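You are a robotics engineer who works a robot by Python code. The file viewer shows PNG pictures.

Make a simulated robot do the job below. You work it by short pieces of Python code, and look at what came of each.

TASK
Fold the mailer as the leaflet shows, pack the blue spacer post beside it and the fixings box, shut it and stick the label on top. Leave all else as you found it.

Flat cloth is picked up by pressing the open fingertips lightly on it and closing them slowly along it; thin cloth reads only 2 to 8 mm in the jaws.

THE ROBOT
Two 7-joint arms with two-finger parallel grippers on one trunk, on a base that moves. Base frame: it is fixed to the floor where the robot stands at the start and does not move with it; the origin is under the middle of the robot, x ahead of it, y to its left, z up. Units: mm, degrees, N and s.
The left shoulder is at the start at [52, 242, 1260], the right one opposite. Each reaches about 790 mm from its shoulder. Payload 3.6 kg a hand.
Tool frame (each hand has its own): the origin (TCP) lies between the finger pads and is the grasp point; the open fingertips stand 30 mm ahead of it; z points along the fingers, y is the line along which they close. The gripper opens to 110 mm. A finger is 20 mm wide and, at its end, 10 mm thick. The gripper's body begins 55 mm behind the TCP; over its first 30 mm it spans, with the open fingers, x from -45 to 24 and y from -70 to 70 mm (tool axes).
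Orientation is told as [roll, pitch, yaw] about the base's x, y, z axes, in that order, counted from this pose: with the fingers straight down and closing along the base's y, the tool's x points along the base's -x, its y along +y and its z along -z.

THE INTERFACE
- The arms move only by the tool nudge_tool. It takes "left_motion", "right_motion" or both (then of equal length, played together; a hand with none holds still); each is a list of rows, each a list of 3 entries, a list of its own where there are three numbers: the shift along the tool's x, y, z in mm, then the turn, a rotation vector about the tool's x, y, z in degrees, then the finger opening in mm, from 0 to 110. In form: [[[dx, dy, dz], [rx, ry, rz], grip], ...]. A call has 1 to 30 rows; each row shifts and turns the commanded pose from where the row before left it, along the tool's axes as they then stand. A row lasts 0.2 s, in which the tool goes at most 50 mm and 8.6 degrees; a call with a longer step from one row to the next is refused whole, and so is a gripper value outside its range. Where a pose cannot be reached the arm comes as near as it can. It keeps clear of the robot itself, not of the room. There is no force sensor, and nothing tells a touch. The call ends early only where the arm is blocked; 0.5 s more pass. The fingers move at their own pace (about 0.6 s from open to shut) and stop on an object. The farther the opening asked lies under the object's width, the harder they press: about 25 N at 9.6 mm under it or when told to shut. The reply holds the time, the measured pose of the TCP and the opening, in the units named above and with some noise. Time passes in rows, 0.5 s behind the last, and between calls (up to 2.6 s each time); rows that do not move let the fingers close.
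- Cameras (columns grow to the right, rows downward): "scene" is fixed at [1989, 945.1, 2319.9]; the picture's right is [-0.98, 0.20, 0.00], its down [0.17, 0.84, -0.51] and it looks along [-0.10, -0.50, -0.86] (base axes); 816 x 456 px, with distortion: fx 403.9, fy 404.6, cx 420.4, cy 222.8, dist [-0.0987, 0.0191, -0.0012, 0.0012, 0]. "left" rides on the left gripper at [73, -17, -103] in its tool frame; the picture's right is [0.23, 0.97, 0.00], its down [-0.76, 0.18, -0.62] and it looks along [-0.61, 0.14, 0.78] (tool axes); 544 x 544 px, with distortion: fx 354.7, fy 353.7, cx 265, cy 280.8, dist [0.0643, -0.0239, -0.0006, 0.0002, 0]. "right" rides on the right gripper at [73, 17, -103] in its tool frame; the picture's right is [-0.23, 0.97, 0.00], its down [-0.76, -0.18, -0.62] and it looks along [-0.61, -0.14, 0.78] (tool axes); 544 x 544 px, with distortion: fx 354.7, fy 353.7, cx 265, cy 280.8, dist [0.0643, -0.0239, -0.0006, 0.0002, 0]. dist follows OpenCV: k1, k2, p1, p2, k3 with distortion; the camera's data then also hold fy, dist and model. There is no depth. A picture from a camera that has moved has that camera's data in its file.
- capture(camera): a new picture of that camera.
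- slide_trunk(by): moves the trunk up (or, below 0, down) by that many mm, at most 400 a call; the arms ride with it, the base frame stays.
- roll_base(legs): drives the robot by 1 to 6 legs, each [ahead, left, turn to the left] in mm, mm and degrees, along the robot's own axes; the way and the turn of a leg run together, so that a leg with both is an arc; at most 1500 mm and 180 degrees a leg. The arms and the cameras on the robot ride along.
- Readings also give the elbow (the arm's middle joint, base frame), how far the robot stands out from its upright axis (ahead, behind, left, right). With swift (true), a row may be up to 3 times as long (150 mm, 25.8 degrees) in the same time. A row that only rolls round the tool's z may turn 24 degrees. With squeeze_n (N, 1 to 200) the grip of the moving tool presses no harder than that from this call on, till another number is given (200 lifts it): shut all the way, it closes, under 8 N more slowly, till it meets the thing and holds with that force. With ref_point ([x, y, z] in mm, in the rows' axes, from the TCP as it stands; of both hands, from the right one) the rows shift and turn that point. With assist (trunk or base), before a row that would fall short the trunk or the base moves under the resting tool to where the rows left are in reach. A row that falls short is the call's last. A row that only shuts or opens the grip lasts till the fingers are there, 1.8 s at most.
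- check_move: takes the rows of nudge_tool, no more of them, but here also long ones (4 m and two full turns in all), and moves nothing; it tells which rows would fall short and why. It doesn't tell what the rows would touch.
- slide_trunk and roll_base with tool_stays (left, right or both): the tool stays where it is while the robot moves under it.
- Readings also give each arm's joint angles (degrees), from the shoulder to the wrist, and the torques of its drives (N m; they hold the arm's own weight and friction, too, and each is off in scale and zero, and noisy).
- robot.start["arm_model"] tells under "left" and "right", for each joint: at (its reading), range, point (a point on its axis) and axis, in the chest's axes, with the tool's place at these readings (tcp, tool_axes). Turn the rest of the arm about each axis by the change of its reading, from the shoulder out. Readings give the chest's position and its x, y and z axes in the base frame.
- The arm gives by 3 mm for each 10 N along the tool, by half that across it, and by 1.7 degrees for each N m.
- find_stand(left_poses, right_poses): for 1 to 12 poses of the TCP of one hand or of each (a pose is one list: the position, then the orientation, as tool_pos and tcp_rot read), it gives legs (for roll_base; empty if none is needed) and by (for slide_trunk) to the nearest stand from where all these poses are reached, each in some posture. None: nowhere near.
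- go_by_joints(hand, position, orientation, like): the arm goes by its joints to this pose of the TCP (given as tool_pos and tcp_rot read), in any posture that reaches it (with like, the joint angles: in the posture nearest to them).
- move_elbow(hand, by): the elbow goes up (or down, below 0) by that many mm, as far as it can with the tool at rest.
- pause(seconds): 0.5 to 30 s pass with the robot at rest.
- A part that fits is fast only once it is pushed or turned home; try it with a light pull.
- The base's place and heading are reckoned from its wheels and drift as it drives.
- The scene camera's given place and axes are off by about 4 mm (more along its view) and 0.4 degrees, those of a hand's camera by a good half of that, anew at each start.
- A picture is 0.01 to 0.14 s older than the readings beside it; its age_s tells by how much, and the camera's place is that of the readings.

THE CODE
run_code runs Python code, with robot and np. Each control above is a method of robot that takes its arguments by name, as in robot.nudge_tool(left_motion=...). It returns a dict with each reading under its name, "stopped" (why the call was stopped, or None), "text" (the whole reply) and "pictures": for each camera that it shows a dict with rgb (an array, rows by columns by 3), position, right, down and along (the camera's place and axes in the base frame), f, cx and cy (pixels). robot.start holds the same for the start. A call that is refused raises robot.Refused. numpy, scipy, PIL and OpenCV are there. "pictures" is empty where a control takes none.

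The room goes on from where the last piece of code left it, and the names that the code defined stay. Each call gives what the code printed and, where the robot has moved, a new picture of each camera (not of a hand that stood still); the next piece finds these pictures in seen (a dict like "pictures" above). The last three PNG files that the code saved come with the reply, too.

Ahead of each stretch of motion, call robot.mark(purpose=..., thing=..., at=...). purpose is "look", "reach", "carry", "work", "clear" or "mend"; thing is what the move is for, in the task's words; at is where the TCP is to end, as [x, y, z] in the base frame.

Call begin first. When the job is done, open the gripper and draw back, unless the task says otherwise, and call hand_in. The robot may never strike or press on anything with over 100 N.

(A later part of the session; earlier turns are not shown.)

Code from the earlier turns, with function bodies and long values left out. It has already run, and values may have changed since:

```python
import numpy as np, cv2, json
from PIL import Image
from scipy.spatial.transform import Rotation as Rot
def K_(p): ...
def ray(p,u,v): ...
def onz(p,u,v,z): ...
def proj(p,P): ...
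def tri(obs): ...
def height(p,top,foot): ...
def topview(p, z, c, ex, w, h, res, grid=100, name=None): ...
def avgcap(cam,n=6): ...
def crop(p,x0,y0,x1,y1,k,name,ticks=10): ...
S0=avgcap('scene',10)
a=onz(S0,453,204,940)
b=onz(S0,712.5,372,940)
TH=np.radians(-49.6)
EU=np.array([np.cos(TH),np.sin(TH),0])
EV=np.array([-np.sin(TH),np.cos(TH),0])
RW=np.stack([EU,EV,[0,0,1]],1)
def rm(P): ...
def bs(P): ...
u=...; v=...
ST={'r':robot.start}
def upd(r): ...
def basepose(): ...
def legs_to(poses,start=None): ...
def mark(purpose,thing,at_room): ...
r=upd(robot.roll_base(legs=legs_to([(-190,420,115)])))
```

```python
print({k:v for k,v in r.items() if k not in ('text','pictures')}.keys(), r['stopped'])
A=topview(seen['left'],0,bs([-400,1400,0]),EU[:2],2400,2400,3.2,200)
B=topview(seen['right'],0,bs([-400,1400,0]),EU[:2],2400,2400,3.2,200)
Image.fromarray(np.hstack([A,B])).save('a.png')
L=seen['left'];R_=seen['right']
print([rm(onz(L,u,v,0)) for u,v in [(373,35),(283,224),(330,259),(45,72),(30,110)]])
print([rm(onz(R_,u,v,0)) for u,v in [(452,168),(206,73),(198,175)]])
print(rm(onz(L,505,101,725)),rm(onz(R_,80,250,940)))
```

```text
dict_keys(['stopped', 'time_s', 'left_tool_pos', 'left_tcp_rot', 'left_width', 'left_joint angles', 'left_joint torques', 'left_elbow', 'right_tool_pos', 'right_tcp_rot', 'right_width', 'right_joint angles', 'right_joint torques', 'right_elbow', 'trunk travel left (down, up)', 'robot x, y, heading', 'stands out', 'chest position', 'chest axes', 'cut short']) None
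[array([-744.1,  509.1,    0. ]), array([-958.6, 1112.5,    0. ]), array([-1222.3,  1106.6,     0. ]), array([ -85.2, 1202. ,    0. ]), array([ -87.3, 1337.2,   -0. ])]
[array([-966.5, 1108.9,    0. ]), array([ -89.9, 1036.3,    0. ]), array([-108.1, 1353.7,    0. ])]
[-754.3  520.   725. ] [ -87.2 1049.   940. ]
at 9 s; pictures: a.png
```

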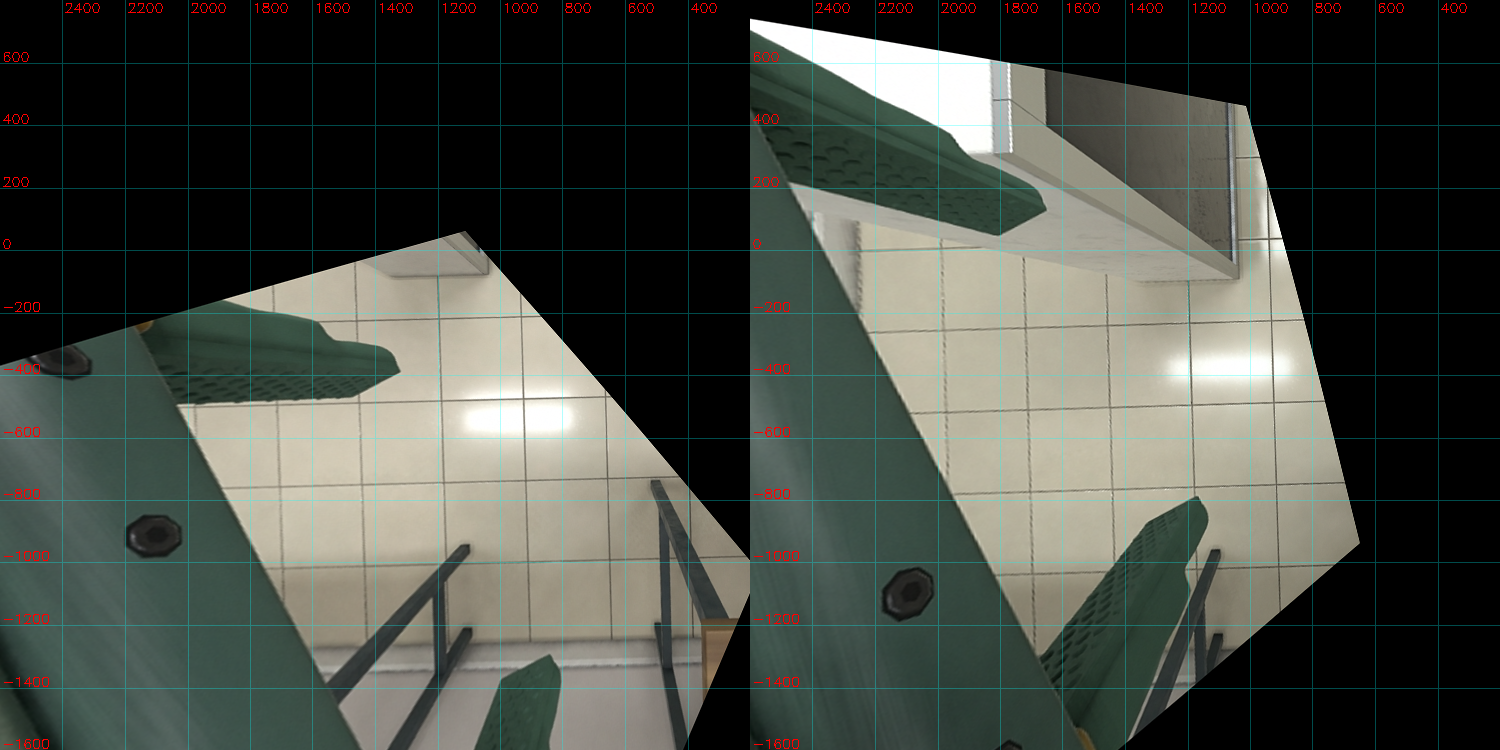

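```python
mark('reach','mailer',[1300,1750,1130])
Ls=legs_to([(-430,810,103),(-470,1230,75),(-370,1590,30),(-40,1710,0)],start=(-215,420,116));print(np.array(Ls))
r=upd(robot.roll_base(legs=Ls));print(r['text']);print(basepose())
```

```text
[[440.3  72.6 -13. ]
 [423.4  47.8 -28. ]
 [355.6 143.5 -45. ]
 [353.8  30.9 -30. ]]
time_s: 28.6
left_tool_pos: [1624.4, 949.9, 1127.7]
left_tcp_rot: [0.0, 0.0, -51.1]
left_width: 109.9
left_joint angles: [88.8, 33.3, -115.0, 107.7, -121.9, 77.7, -125.1]
left_joint torques: [14.25, 0.7, 5.94, 0.75, -0.02, 0.04, 0.0]
left_elbow: [1760.8, 1175.4, 1442.2]
right_tool_pos: [1398.8, 710.2, 1133.0]
right_tcp_rot: [0.1, 0.1, -51.1]
right_width: 109.9
right_joint angles: [88.3, 36.8, -112.3, 99.1, -118.3, 79.1, -138.5]
right_joint torques: [15.46, 0.02, 7.2, 0.5, 0.05, 0.08, 0.05]
right_elbow: [1137.4, 680.8, 1438.9]
trunk travel left (down, up): [-575.0, 188.0]
robot x, y, heading: [1271.5, 1163.3, -51.1]
stands out: [490.0, 292.0, 462.0, 481.0]
chest position: [1272.5, 1157.4, 1461.4]
chest axes: [[0.6281, -0.778, -0.0105], [0.7781, 0.6282, 0.0002], [0.0064, -0.0082, 0.9999]]
(np.float64(-61.813058955714865), np.float64(1722.253838939701), np.float64(-1.5))
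at 29 s; pictures: scene, right, left
```

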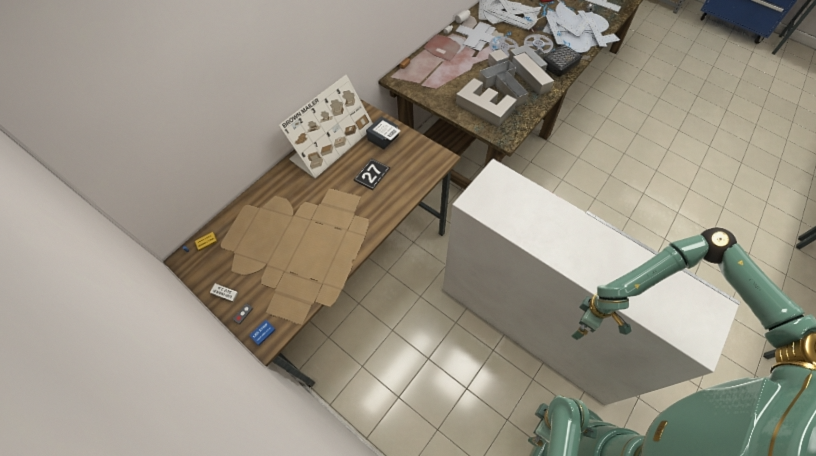

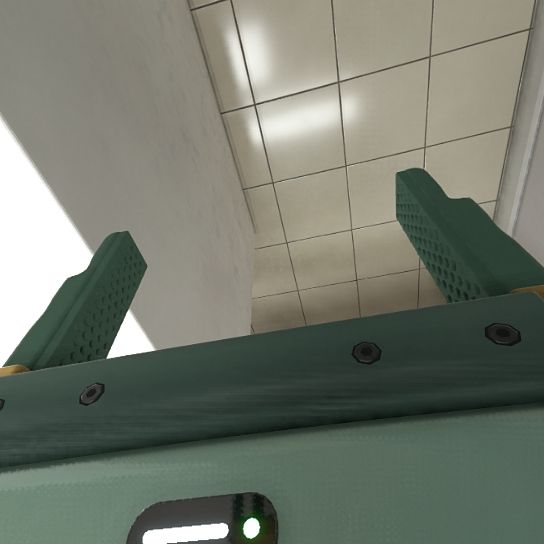

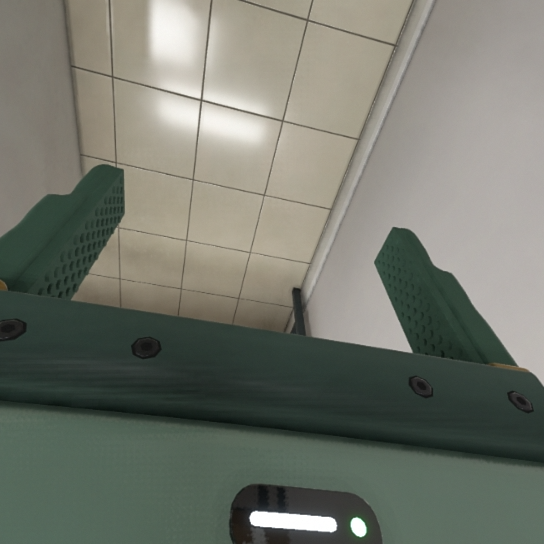

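```python
A=topview(seen['left'],0,bs([900,1800,0]),EU[:2],1400,1400,2.6,100)
B=topview(seen['right'],0,bs([900,1800,0]),EU[:2],1400,1400,2.6,100)
C=topview(S0,0,bs([900,1800,0]),EU[:2],1400,1400,2.6,100)
Image.fromarray(np.hstack([A,B,C])).save('a.png')
```

```text
at 29 s; pictures: a.png
```

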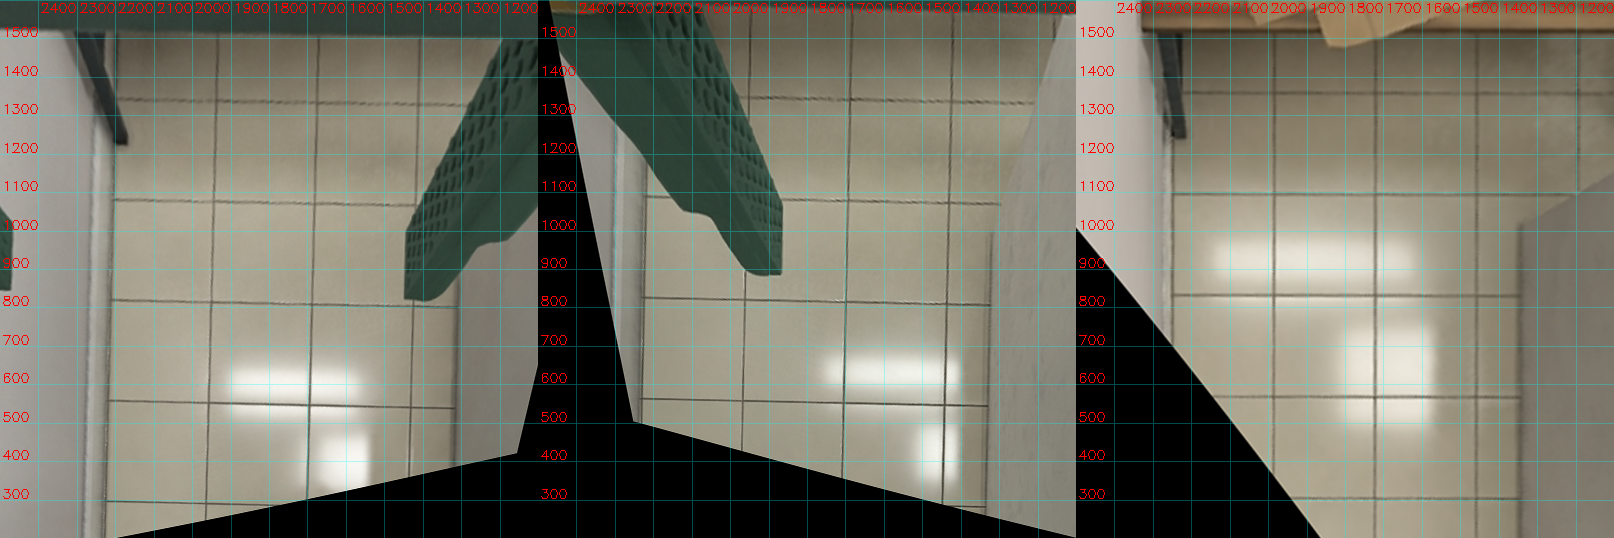

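```python
mark('reach','mailer',[1300,1750,1130])
Ls=legs_to([(870,1705,0)],start=(-41,1727,0.2));print(np.array(Ls))
r=upd(robot.roll_base(legs=Ls));print(r['text']);print(basepose())
```

```text
[[911.  -23.6  -0.2]]
time_s: 39.8
left_tool_pos: [2181.0, 227.1, 1127.8]
left_tcp_rot: [-0.1, 0.1, -50.7]
left_width: 109.9
left_joint angles: [88.8, 33.4, -115.0, 107.7, -121.9, 77.7, -125.1]
left_joint torques: [14.26, 0.39, 5.98, 0.77, -0.01, 0.06, 0.01]
left_elbow: [2317.0, 451.9, 1441.2]
right_tool_pos: [1956.3, -13.6, 1133.8]
right_tcp_rot: [0.0, 0.1, -50.8]
right_width: 109.9
right_joint angles: [88.3, 36.8, -112.3, 99.1, -118.3, 79.1, -138.5]
right_joint torques: [15.26, 0.14, 7.04, 0.22, -0.05, 0.0, 0.03]
right_elbow: [1695.9, -44.8, 1440.6]
trunk travel left (down, up): [-575.0, 188.0]
robot x, y, heading: [1823.5, 434.3, -51.0]
stands out: [490.0, 304.0, 462.0, 481.0]
chest position: [1829.3, 433.6, 1461.8]
chest axes: [[0.6318, -0.7751, -0.0104], [0.7751, 0.6318, 0.0], [0.0066, -0.008, 0.9999]]
(np.float64(851.1105526254144), np.float64(1670.143576824957), np.float64(-1.3999999999999986))
at 40 s; pictures: scene, right, left
```

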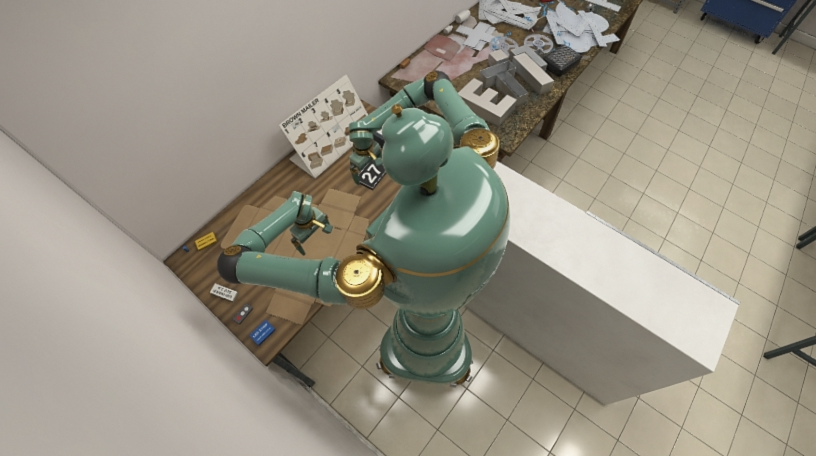

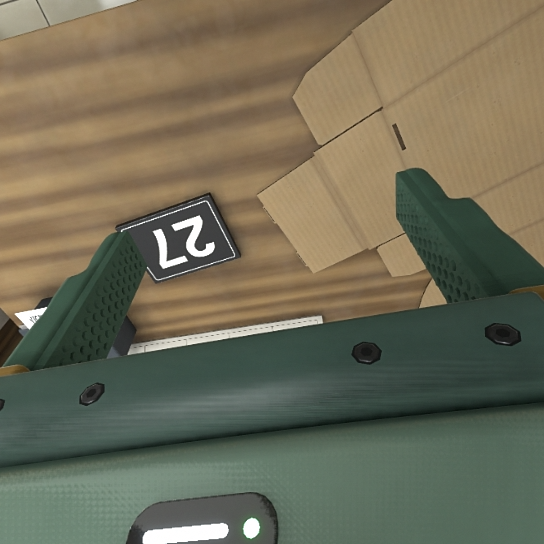

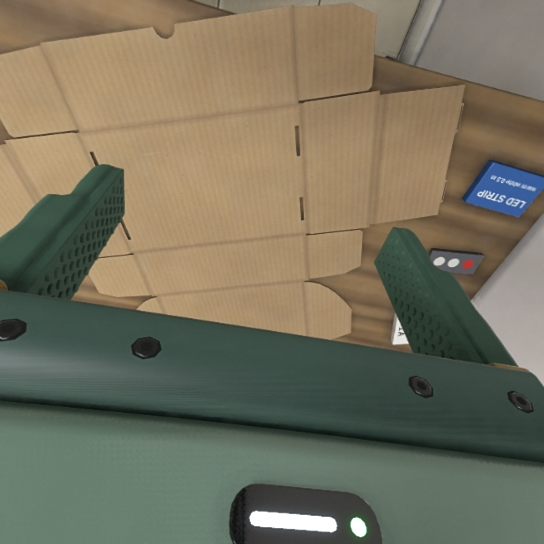

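```python
L1=avgcap('left',5);R1=avgcap('right',5)
crop(L1,0,0,544,350,2.8,'a.png',20);crop(R1,0,0,544,350,2.8,'b.png',20)
```

```text
at 40 s; pictures: a.png, b.png
```

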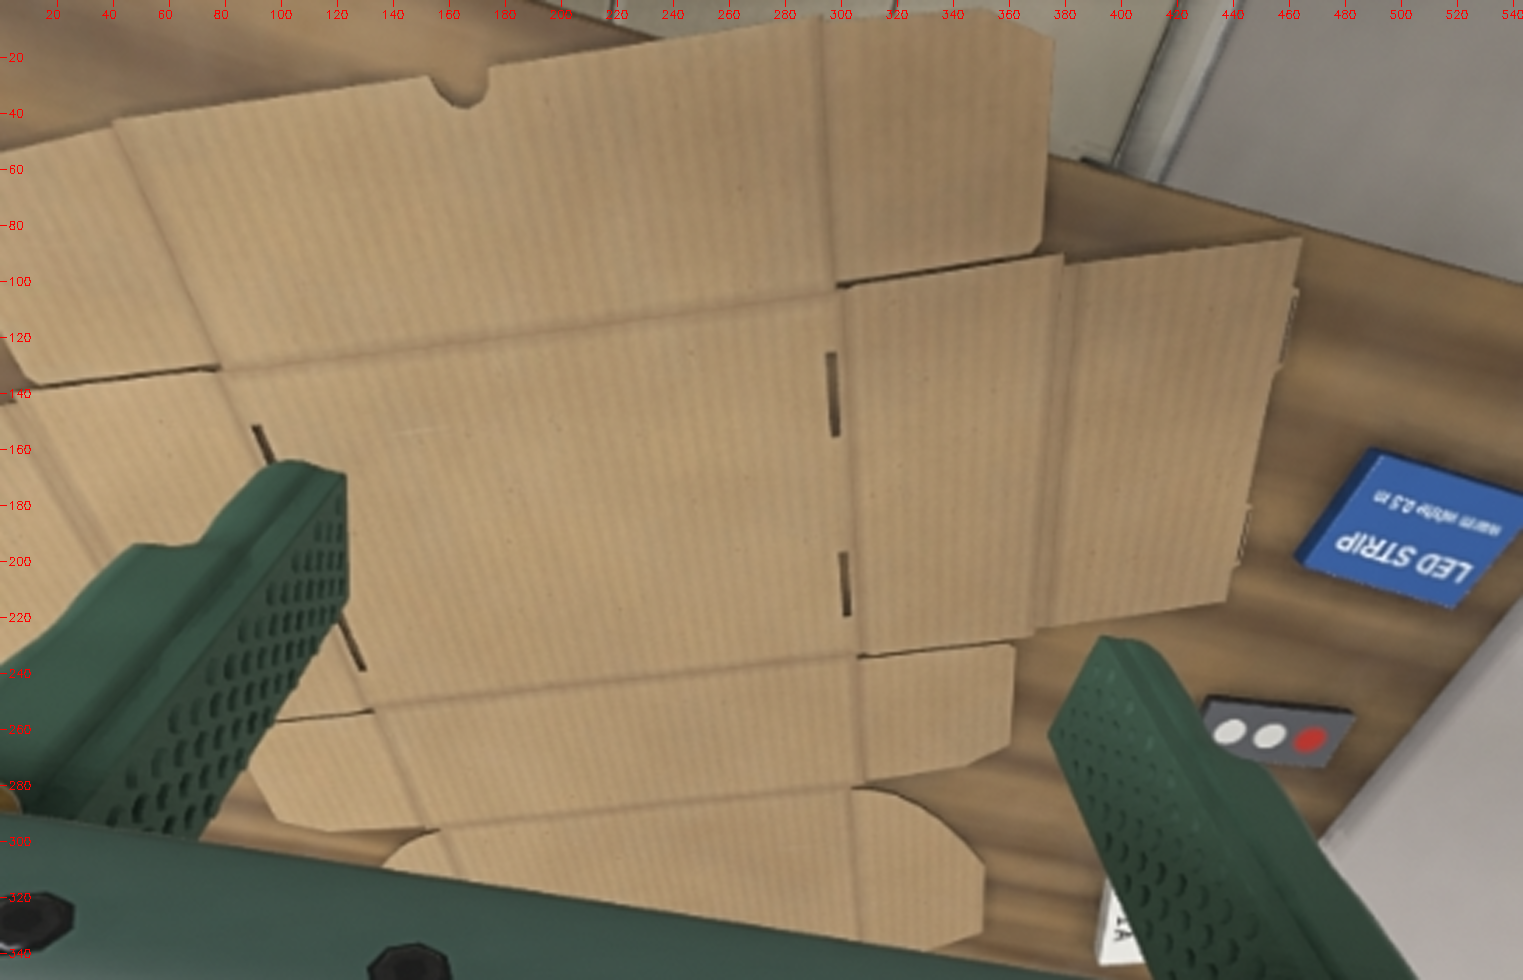

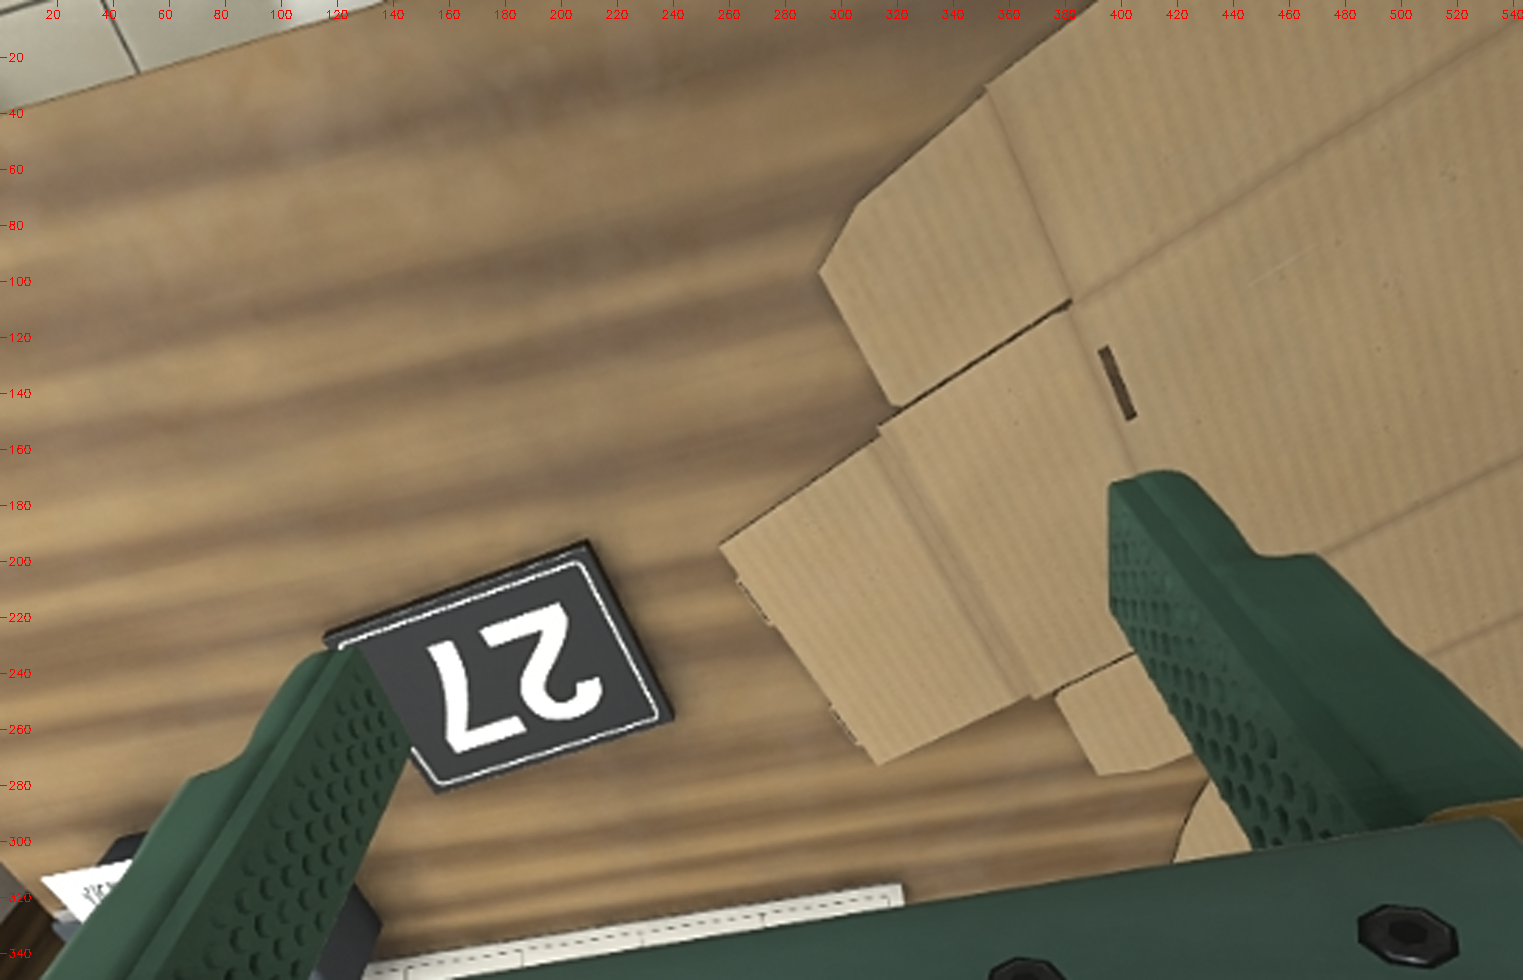

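```python
def px(x,y,k=2.8,x0=0,y0=0): return (x/k-.5+x0,y/k-.5+y0)
for a,b in [((219,368),(1072,301)),((256,426),(1104,348)),((114,120),(986,87)),((16,391),(878,428))]:
    X,e=tri([(L1,*px(*a)),(R1,*px(*b))]);print(rm(X),e)
R0=np.diag([-1.,1,-1])
def Rbase(rpy): return Rot.from_euler('xyz',rpy,degrees=True).as_matrix()@R0
def rpy_of(Rb): return Rot.from_matrix(Rb@R0).as_euler('xyz',degrees=True)
def meas(h,r=None):
    r=r or ST['r'];return rm(r[h+'_tool_pos']),RW.T@Rbase(r[h+'_tcp_rot'])
def RT(z,y):
    z=np.array(z,float);z/=np.linalg.norm(z);y=np.array(y,float);y-=z*(y@z);y/=np.linalg.norm(y);return np.stack([np.cross(y,z),y,z],1)
def rv(axis,deg): a=np.array(axis,float);return Rot.from_rotvec(a/np.linalg.norm(a)*np.radians(deg)).as_matrix()
def RY(yaw=0,pitch=0,roll=0):
    # yaw about z; pitch>0: fingers point forward; roll>0: fingers point to the left
    return rv([0,0,1],yaw)@rv([0,1,0],-pitch)@rv([1,0,0],roll)@R0
for h in ('left','right'): print(meas(h))
print(json.dumps(robot.check_move(right_motion=[[[0,0,100],[0,0,0],110]]),default=str)[:1500])
```

```text
[1336.8 1604.9  788.7] [1.4, 1.4]
[1358.6 1617.1  788.4] [1.4, 1.4]
[1256.9 1577.9  785.8] [2.0, 2.0]
[1366.8 1520.5  786.9] [2.0, 2.0]
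(array([1240.6, 1808.1, 1127.8]), array([[-1.,  0., -0.],
       [ 0.,  1., -0.],
       [ 0., -0., -1.]]))
(array([1278.3, 1481. , 1133.8]), array([[-1.,  0., -0.],
       [ 0.,  1.,  0.],
       [ 0.,  0., -1.]]))
{"stopped": null, "text": "every row is in reach", "every row is in reach": "", "pictures": {}}
at 40 s; pictures: scene
```

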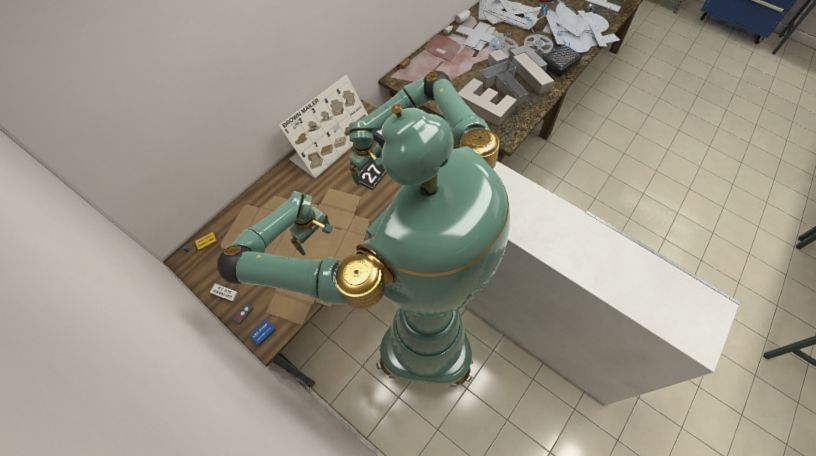

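```python
ZT=786
topview(L1,ZT+1,bs([1480,1800,0]),EU[:2],1000,720,0.7,50,'a.png')
topview(R1,ZT+1,bs([1480,1450,0]),EU[:2],1000,720,0.7,50,'b.png')
topview(S0,ZT+1,bs([1520,1620,0]),EU[:2],1400,860,1,50,'c.png')
```

```text
at 40 s; pictures: a.png, b.png, c.png
```

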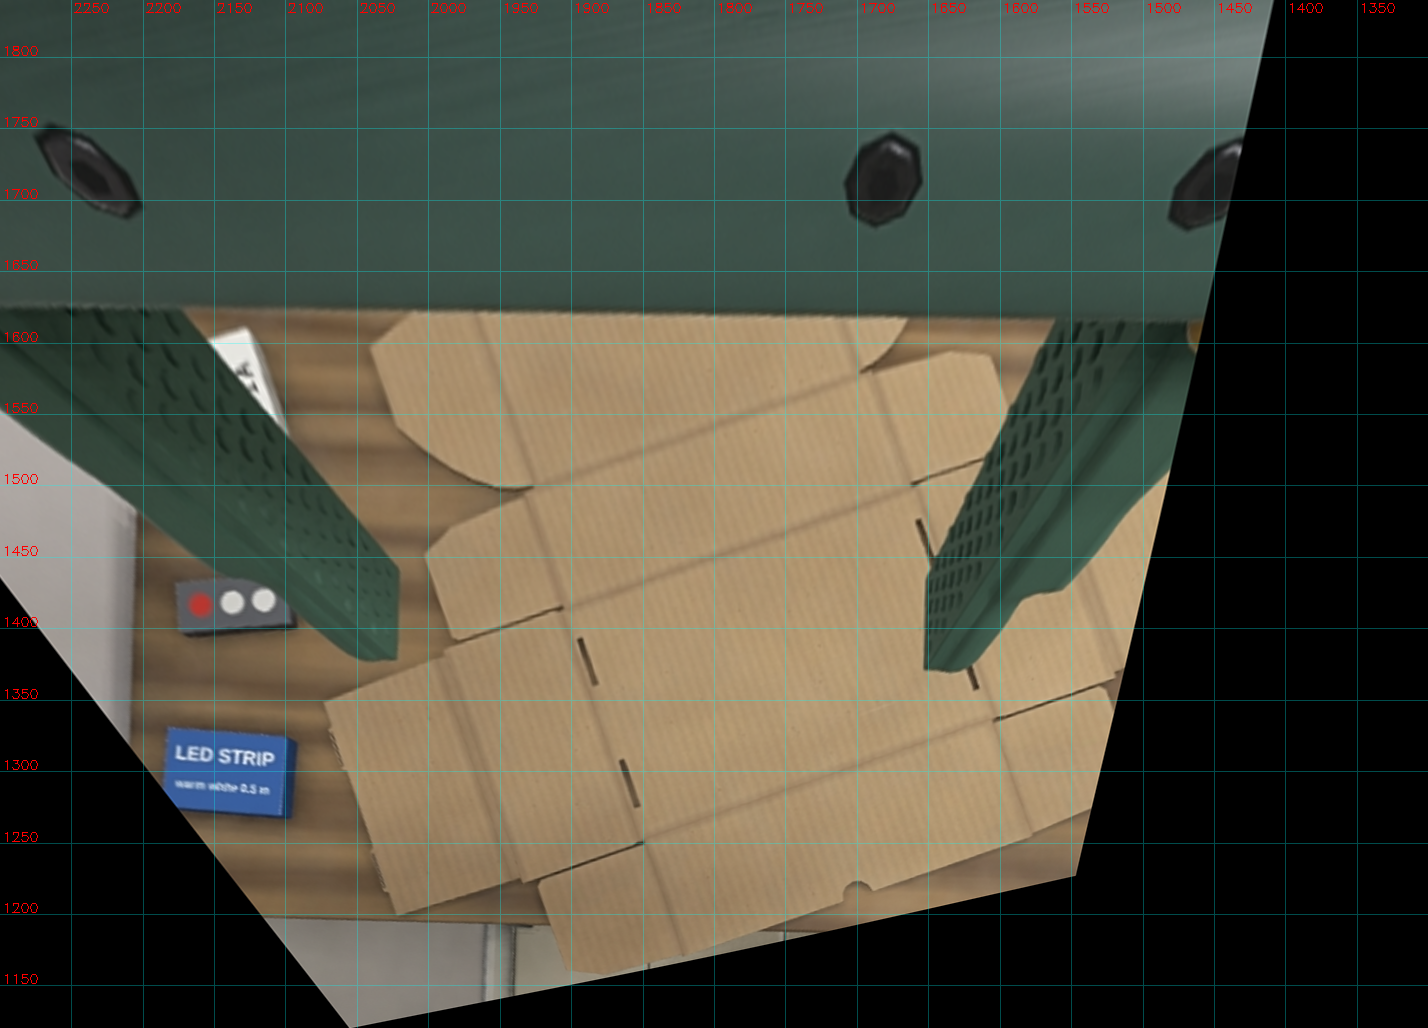

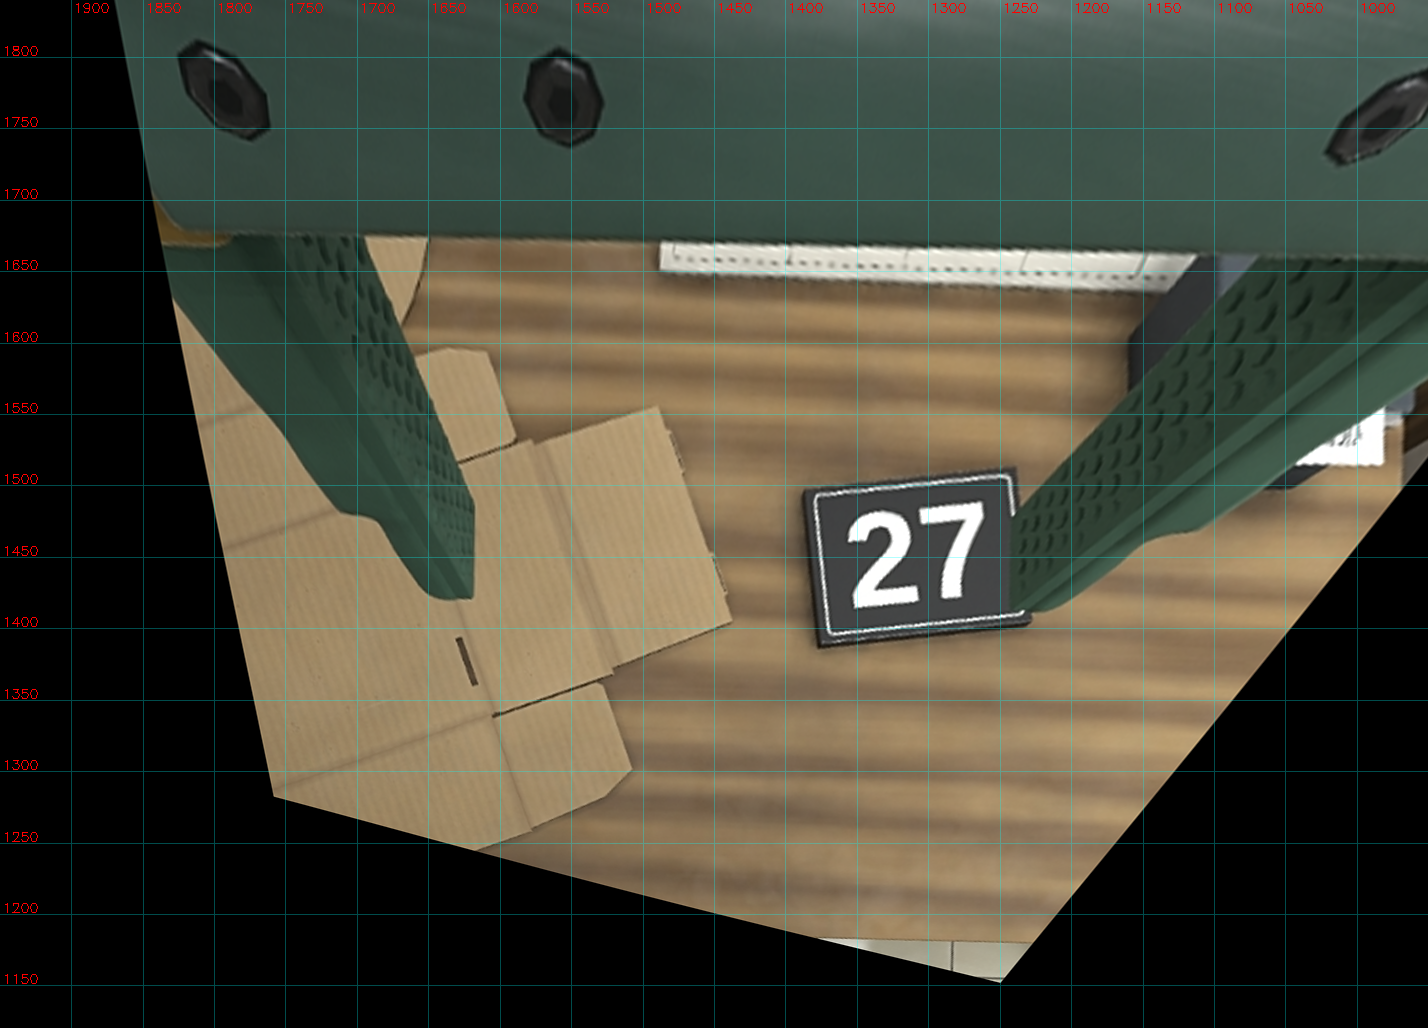

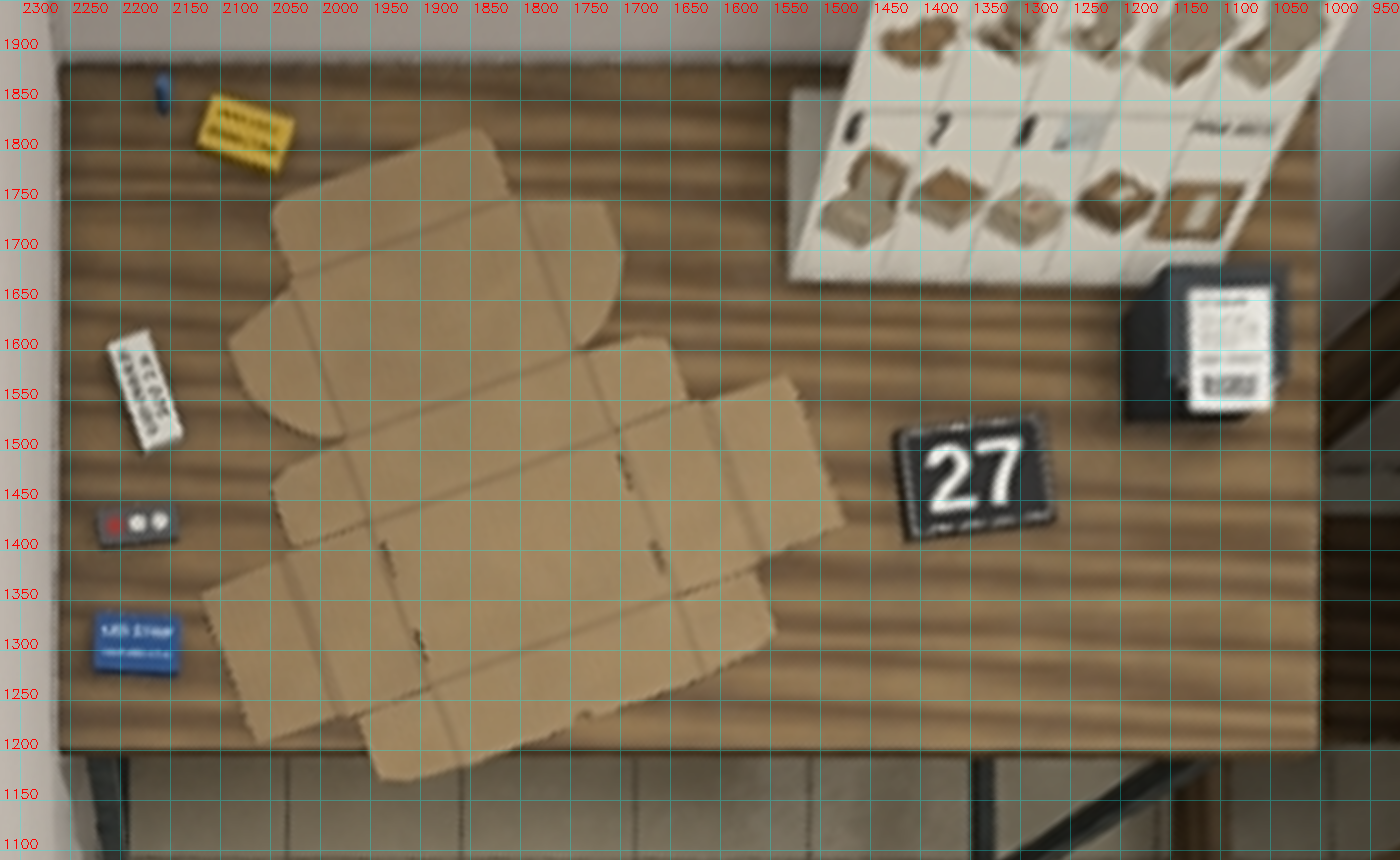

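```python
def onplane(p,u,v,P0,n):
    o,d=ray(p,u,v);o=rm(o);d=rm(d);n=np.array(n,float);return o+d*((np.array(P0)-o)@n)/(d@n)
bl=rm(onz(S0,314.5,178,ZT));print(bl)
tl=onplane(S0,278.5,124.5,bl,[0,1,0]);print(tl)
n=np.cross(tl-bl,[0,1,0]);tr=onplane(S0,345.7,74,bl,n);print(tr)
# scene -> odom
src=np.array([rm(onz(S0,*px(x,y,6,160,175),ZT+1))[:2] for x,y in [(744,579),(976,650),(1127,327),(909,266),(638,824),(1206,129)]])
dst=np.array([[1414,1906],[1249,1850],[1337,1605],[1501,1661],[1348,2073],[1405,1438]],float)
def rigid(src,dst):
    a=src-src.mean(0);b=dst-dst.mean(0);t=np.arctan2((a[:,0]*b[:,1]-a[:,1]*b[:,0]).sum(),(a*b).sum())
    M=np.array([[np.cos(t),-np.sin(t)],[np.sin(t),np.cos(t)]]);T=dst.mean(0)-M@src.mean(0);return M,T,np.degrees(t),(src@M.T+T-dst)
M_,T_,t_,e_=rigid(src,dst);print(t_,T_,e_.T)
SC={'M':M_,'T':T_}
def sc(p):
    M=np.eye(3);M[:2,:2]=SC['M'];Mb=RW@M@RW.T;q=dict(p)
    q['position']=Mb@np.array(p['position'])+bs([*SC['T'],0])
    for k in('right','down','along'): q[k]=Mb@np.array(p[k])
    return q
CMD={h:meas(h) for h in('left','right')};GR={'left':110.,'right':110.}
def resync(*hs):
    for h in hs or('left','right'): CMD[h]=meas(h)
def interp(a,b,n):
    w=Rot.from_matrix(a[1].T@b[1]).as_rotvec()
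    return [(a[0]+(b[0]-a[0])*i/n,a[1]@Rot.from_rotvec(w*i/n).as_matrix()) for i in range(1,n+1)]
def nsteps(a,b,v,w): return max(1,int(np.ceil(np.linalg.norm(b[0]-a[0])/v-1e-6)),int(np.ceil(np.degrees(Rot.from_matrix(a[1].T@b[1]).magnitude())/w-1e-6)))
def path(h,wps,v=40,w=8,start=None,g0=None):
    # wps: (pos,R,grip[,v]) ; returns list of (pos,R,grip)
    cur=start or CMD[h];g=GR[h] if g0 is None else g0;out=[]
    for wp in wps:
        b=(np.array(wp[0],float) if wp[0] is not None else cur[0],wp[1] if wp[1] is not None else cur[1])
        if len(wp)>2 and wp[2] is not None: g=wp[2]
        n=nsteps(cur,b,wp[3] if len(wp)>3 else v,w)
        out+=[(p,R,g) for p,R in interp(cur,b,n)];cur=b
    return out
def rows_of(cur,pts):
    rows=[]
    for p,R,g in pts:
        rows.append([[float(x) for x in cur[1].T@(p-cur[0])],[float(x) for x in np.degrees(Rot.from_matrix(cur[1].T@R).as_rotvec())],float(g)]);cur=(p,R)
    return rows
def show(hs=('left','right')):
    r=ST['r']
    for h in hs:
        p,R=meas(h);e=np.degrees(Rot.from_matrix(R@CMD[h][1].T).as_rotvec())
        print(h,'pos',p,'err',p-CMD[h][0],'rerr',e,'w',r[h+'_width'],'elb',rm(r[h+'_elbow']),'q',r[h+'_joint angles'],'tq',r[h+'_joint torques'])
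def play(left=None,right=None,quiet=False,**kw):
    P={h:list(x) for h,x in(('left',left),('right',right)) if x}
    n=max(len(x) for x in P.values())
    for h in P: P[h]+=[P[h][-1]]*(n-len(P[h]))
    for i in range(0,n,30):
        args={h+'_motion':rows_of(CMD[h],P[h][i:i+30]) for h in P}
        r=upd(robot.nudge_tool(**args,**kw))
        for h in P:
            e=P[h][min(i+30,n)-1];CMD[h]=(e[0],e[1]);GR[h]=e[2]
        extra={k:v for k,v in r.items() if k not in robot.start}
        if extra: print('EXTRA',extra)
        if r.get('stopped') or any('short' in k for k in extra):
            show(P);resync(*P);return False
    if not quiet: show(P)
    return True
def chk(h,pts,start=None):
    k=max(1,int(np.ceil(len(pts)/30)));q=pts[k-1::k]
    if q[-1] is not pts[-1]: q=q[:29]+[pts[-1]]
    return robot.check_move(**{h+'_motion':rows_of(start or CMD[h],q)})['text']
```

```text
[1671.7 1532.8  786. ]
[1811.3 1532.8 1057. ]
[1808.7 1115.2 1052. ]
-1.178157819574674 [-53.2 -11.3] [[ 2.4  1.  -0.9  0.9 -2.8 -0.6]
 [ 5.2  0.5 -5.2 -1.9  5.7 -4.3]]
at 40 s; pictures: none, as the robot has not moved
```

```python
CAMT={'left':(np.array([73,-17,-103.]),np.array([[0.23,0.97,0],[-0.76,0.18,-0.62],[-0.61,0.14,0.78]]).T),
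      'right':(np.array([73,17,-103.]),np.array([[-0.23,0.97,0],[-0.76,-0.18,-0.62],[-0.61,-0.14,0.78]]).T)}
for h,p in(('left',L1),('right',R1)):
    P,R=meas(h);C=np.stack([rm(p['right']),rm(p['down']),rm(p['along'])],1)
    U,_,Vt=np.linalg.svd(R.T@C);CAMT[h]=(R.T@(rm(p['position'])-P),U@Vt)
def lookpose(h,campos,target,up=(0,0,1),off=17):
    d=np.array(target,float)-campos;d/=np.linalg.norm(d)
    dn=np.array(up,float);dn-=d*(dn@d);dn/=np.linalg.norm(dn)
    a=np.radians(off);al=d*np.cos(a)+dn*np.sin(a);dn2=dn*np.cos(a)-d*np.sin(a)
    C=np.stack([np.cross(dn2,al),dn2,al],1);R=C@CAMT[h][1].T
    return np.array(campos)-R@CAMT[h][0],R
P,R=lookpose('right',np.array([1385,1300,1090.]),(1716,1278,920));print(P,R)
mark('look','leaflet',P)
r=upd(robot.slide_trunk(by=-170));resync();show()
pts=path('right',[(P,R,110)]);t=chk('right',pts);print(t)
if t.startswith('every'):
    play(right=pts)
    R2=avgcap('right',6);crop(R2['rgb'][::-1,::-1].copy(),0,170,544,544,2.8,'a.png',0)
```

```text
[1507.5 1290.9 1062.1] [[-0.7 -0.1  0.7]
 [-0.2  1.  -0. ]
 [-0.6 -0.2 -0.8]]
left pos [1240.3 1808.9  958.5] err [0. 0. 0.] rerr [0. 0. 0.] w 109.9 elb [1177.3 2059.  1282.1] q [94.8, 33.6, -118.7, 112.7, -122.1, 75.2, -119.5] tq [13.26, -0.11, 5.47, 0.45, -0.03, -0.03, -0.02]
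right pos [1278.9 1480.7  965.8] err [0. 0. 0.] rerr [0. 0. 0.] w 109.9 elb [1148.  1254.4 1279. ] q [93.8, 38.1, -115.3, 104.6, -118.7, 77.4, -133.8] tq [14.51, -0.6, 6.74, -0.07, -0.11, -0.04, -0.01]
every row is in reach
EXTRA {"right joints allow a turn about the tool's z of": [360.0, -30.0]}
right pos [1506.3 1289.6 1056.6] err [-1.1 -1.3 -5.5] rerr [ 0.   0.1 -0.1] w 109.9 elb [1119.  1212.7 1288.3] q [95.3, 47.5, -110.1, 73.9, -125.4, 44.4, -158.2] tq [15.91, -0.09, 7.3, -1.0, -0.41, -0.45, -0.03]
at 45 s; pictures: scene, right, left, a.png
```

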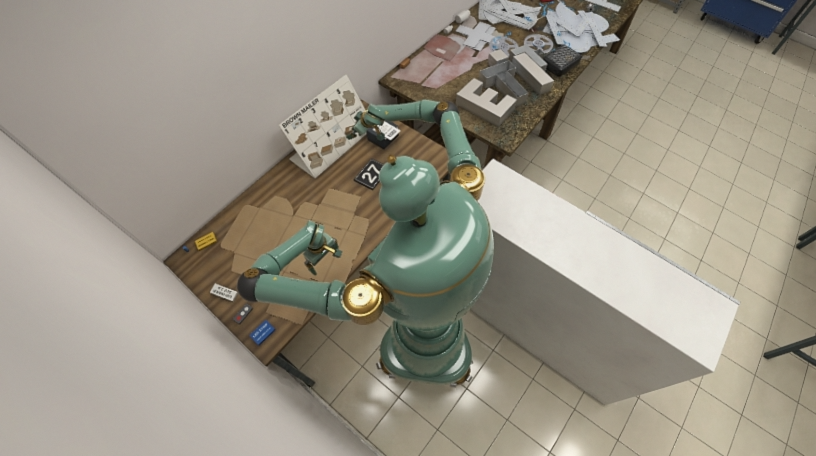

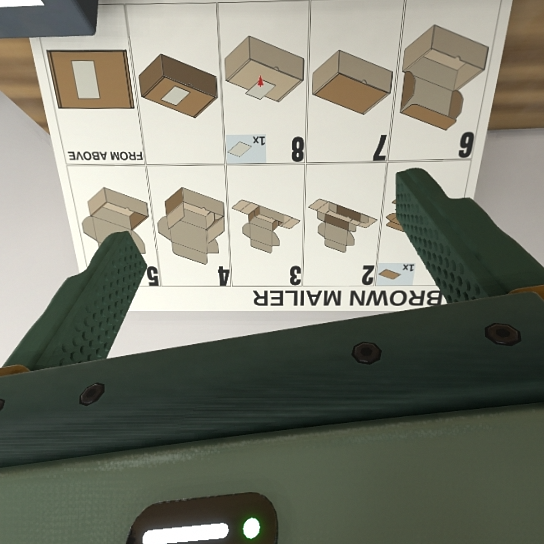

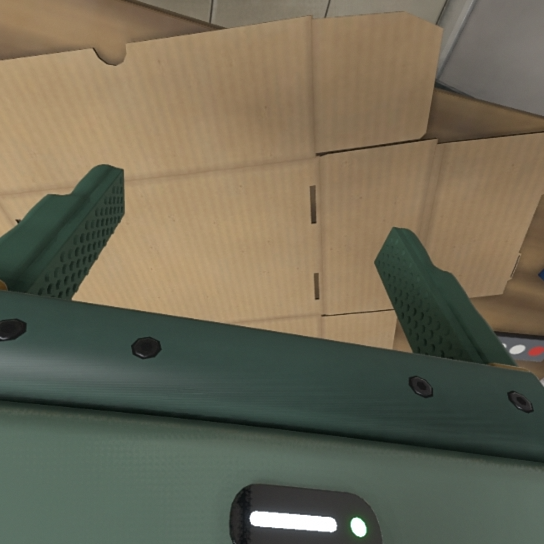

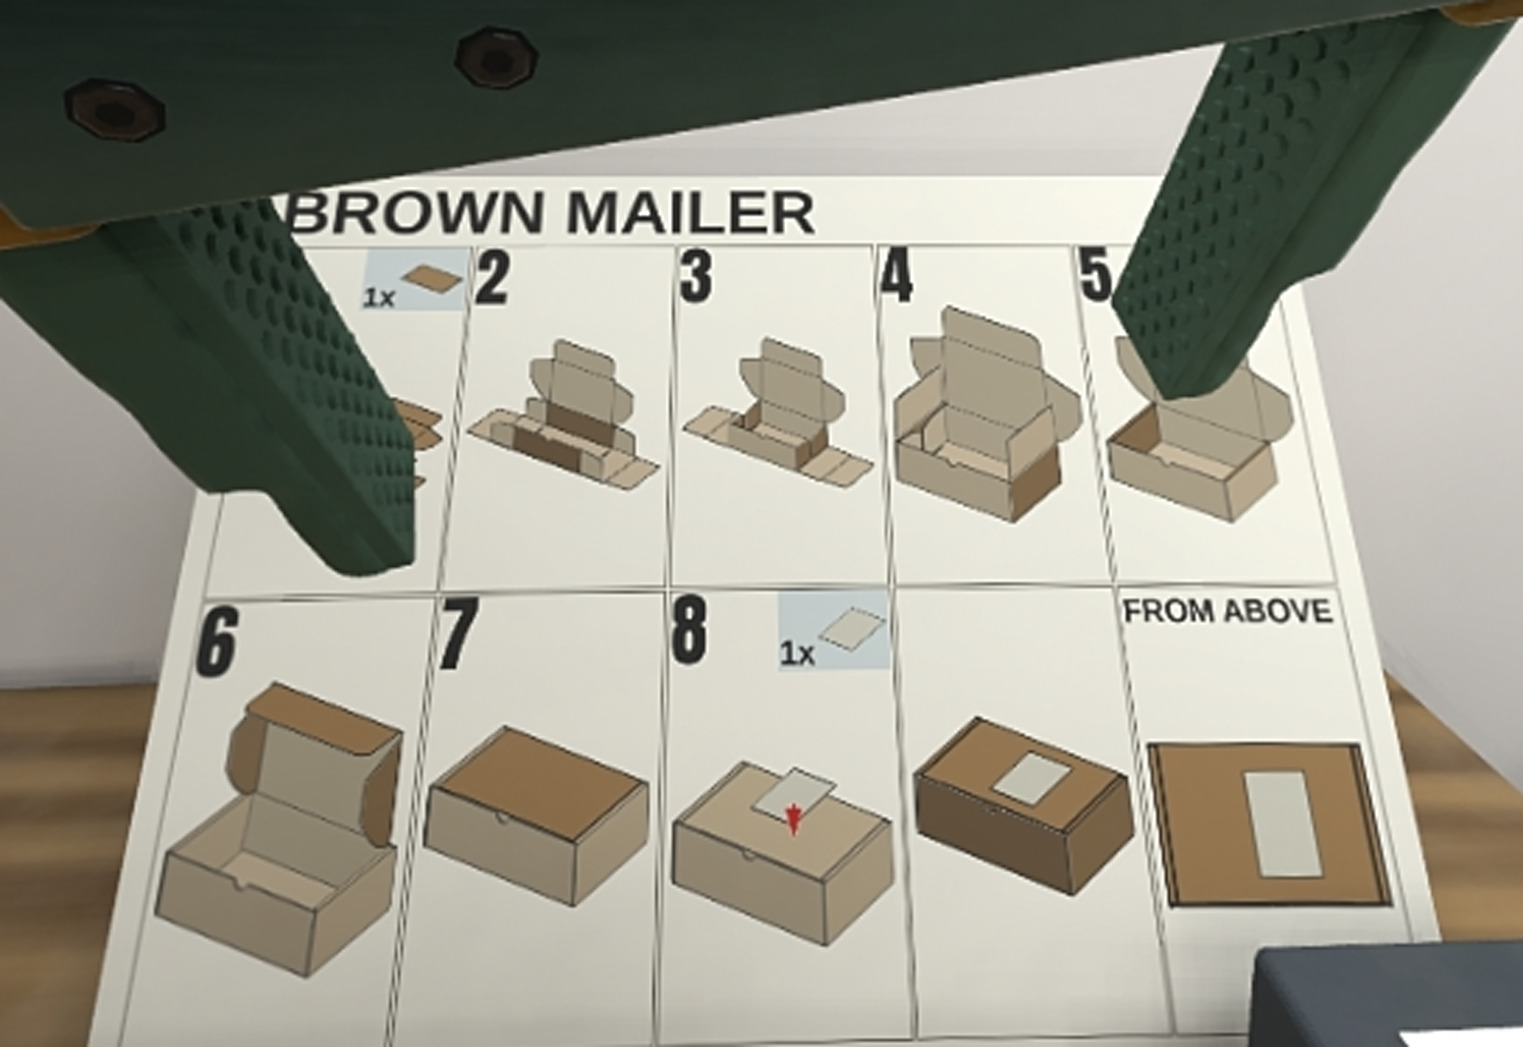

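```python
L2=avgcap('left',5)
TH=np.radians(-50.77);EU=np.array([np.cos(TH),np.sin(TH),0]);EV=np.array([-np.sin(TH),np.cos(TH),0]);RWold=RW.copy();RW=np.stack([EU,EV,[0,0,1]],1)
OFF=np.array([1155.,1687,783])
def rd(d): return np.array(d,float)@RW
def rm(P): return np.array(P,float)@RW-OFF
def bs(P): return RW@(np.array(P,float)+OFF)
Ms=np.eye(3);Ms[:2,:2]=SC['M'];SCR=RWold@Ms@RWold.T;SCT=RWold@np.array([*SC['T'],0])
def cam(p,scene=None):
    if p.get('tf'): return p
    q=dict(p);sc_=p['rgb'].shape[1]==816
    A=SCR if sc_ else np.eye(3);T=SCT if sc_ else 0
    q['position']=rm(A@np.array(p['position'])+T)
    for k in('right','down','along'): q[k]=rd(A@np.array(p[k]))
    q['tf']=1;return q
def grab(c,n=4): return cam(avgcap(c,n))
def tv(p,z,c,w,h,res,grid=50,name=None): return topview(cam(p),z,c,(1,0),w,h,res,grid,name)
def basepose():
    x,y,h=ST['r']['robot x, y, heading'];P=rm([x,y,0]);return P[0],P[1],h-np.degrees(TH)
def meas(h,r=None):
    r=r or ST['r'];return rm(r[h+'_tool_pos']),RW.T@Rbase(r[h+'_tcp_rot'])
def onplane(p,u,v,P0,n):
    o,d=ray(cam(p),u,v);n=np.array(n,float);return o+d*((np.array(P0)-o)@n)/(d@n)
for h in CMD: CMD[h]=(rm(RWold@CMD[h][0]),RW.T@RWold@CMD[h][1])
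L1,R1,L2,R2,S0=[cam(x) for x in(L1,R1,L2,R2,S0)]
print(basepose());show()
# arm model
AM=robot.start['arm_model']
def fk(h,q,full=False):
    m=AM[h];R=np.eye(3);T=np.zeros(3);pts=[];axs=[]
    for i in range(7):
        p=np.array(m['point'][i]);a=np.array(m['axis'][i]);a=a/np.linalg.norm(a)
        pts.append(R@p+T);axs.append(R@a)
        Ri=Rot.from_rotvec(a*np.radians(q[i]-m['at'][i])).as_matrix();T=T+R@(p-Ri@p);R=R@Ri
    P=R@np.array(m['tcp'])+T;Rt=R@np.array(m['tool_axes']).T
    return (P,Rt,np.array(pts),np.array(axs)) if full else (P,Rt)
def chest(r=None):
    r=r or ST['r'];return rm(r['chest position']),RW.T@np.array(r['chest axes']).T
for h in CMD:
    c,C=chest();P,Rt,pts,_=fk(h,ST['r'][h+'_joint angles'],True);print(h,c+C@P,meas(h)[0],c+C@pts[3])
print(chest())
crop(L2,0,0,544,350,2.8,'a.png',20)
Sx=grab('scene',4);print([onz(Sx,u,v,60-783) for u,v in[(377,367),(473,378),(381,345),(471,350)]]);crop(Sx,340,280,520,410,6,'b.png')
```

```text
(np.float64(-338.2469051366336), np.float64(0.2373846116356617), np.float64(-0.22999999999999687))
left pos [ 47.9 146.6 174.2] err [-0.1 -0.3 -1.3] rerr [-0.  0. -0.] w 109.9 elb [-18.2 394.6 496.5] q [94.7, 33.6, -118.7, 112.6, -122.2, 75.1, -119.6] tq [13.52, 0.06, 5.75, 0.62, 0.03, 0.02, -0.02]
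right pos [ 324.7 -366.9  273.6] err [-1.1 -1.3 -5.5] rerr [ 0.   0.1 -0.1] w 109.9 elb [ -61.  -451.7  505.3] q [95.3, 47.5, -110.1, 73.9, -125.4, 44.4, -158.2] tq [15.91, -0.09, 7.3, -1.0, -0.41, -0.45, -0.03]
left [ 48.4 147.6 176.3] [ 47.9 146.6 174.2] [-18.1 396.7 498.5]
right [ 324.3 -365.5  275.3] [ 324.7 -366.9  273.6] [ -61.8 -449.6  504.4]
(array([-312. ,    3.8,  510.2]), array([[ 1. ,  0. ,  0.1],
       [-0. ,  1. ,  0. ],
       [-0.1, -0. ,  1. ]]))
[array([-193.9,  242. , -723. ]), array([-638.,  -31., -723.]), array([-133.2,  137.1, -723. ]), array([-543.8, -147.9, -723. ])]
at 45 s; pictures: a.png, b.png
```

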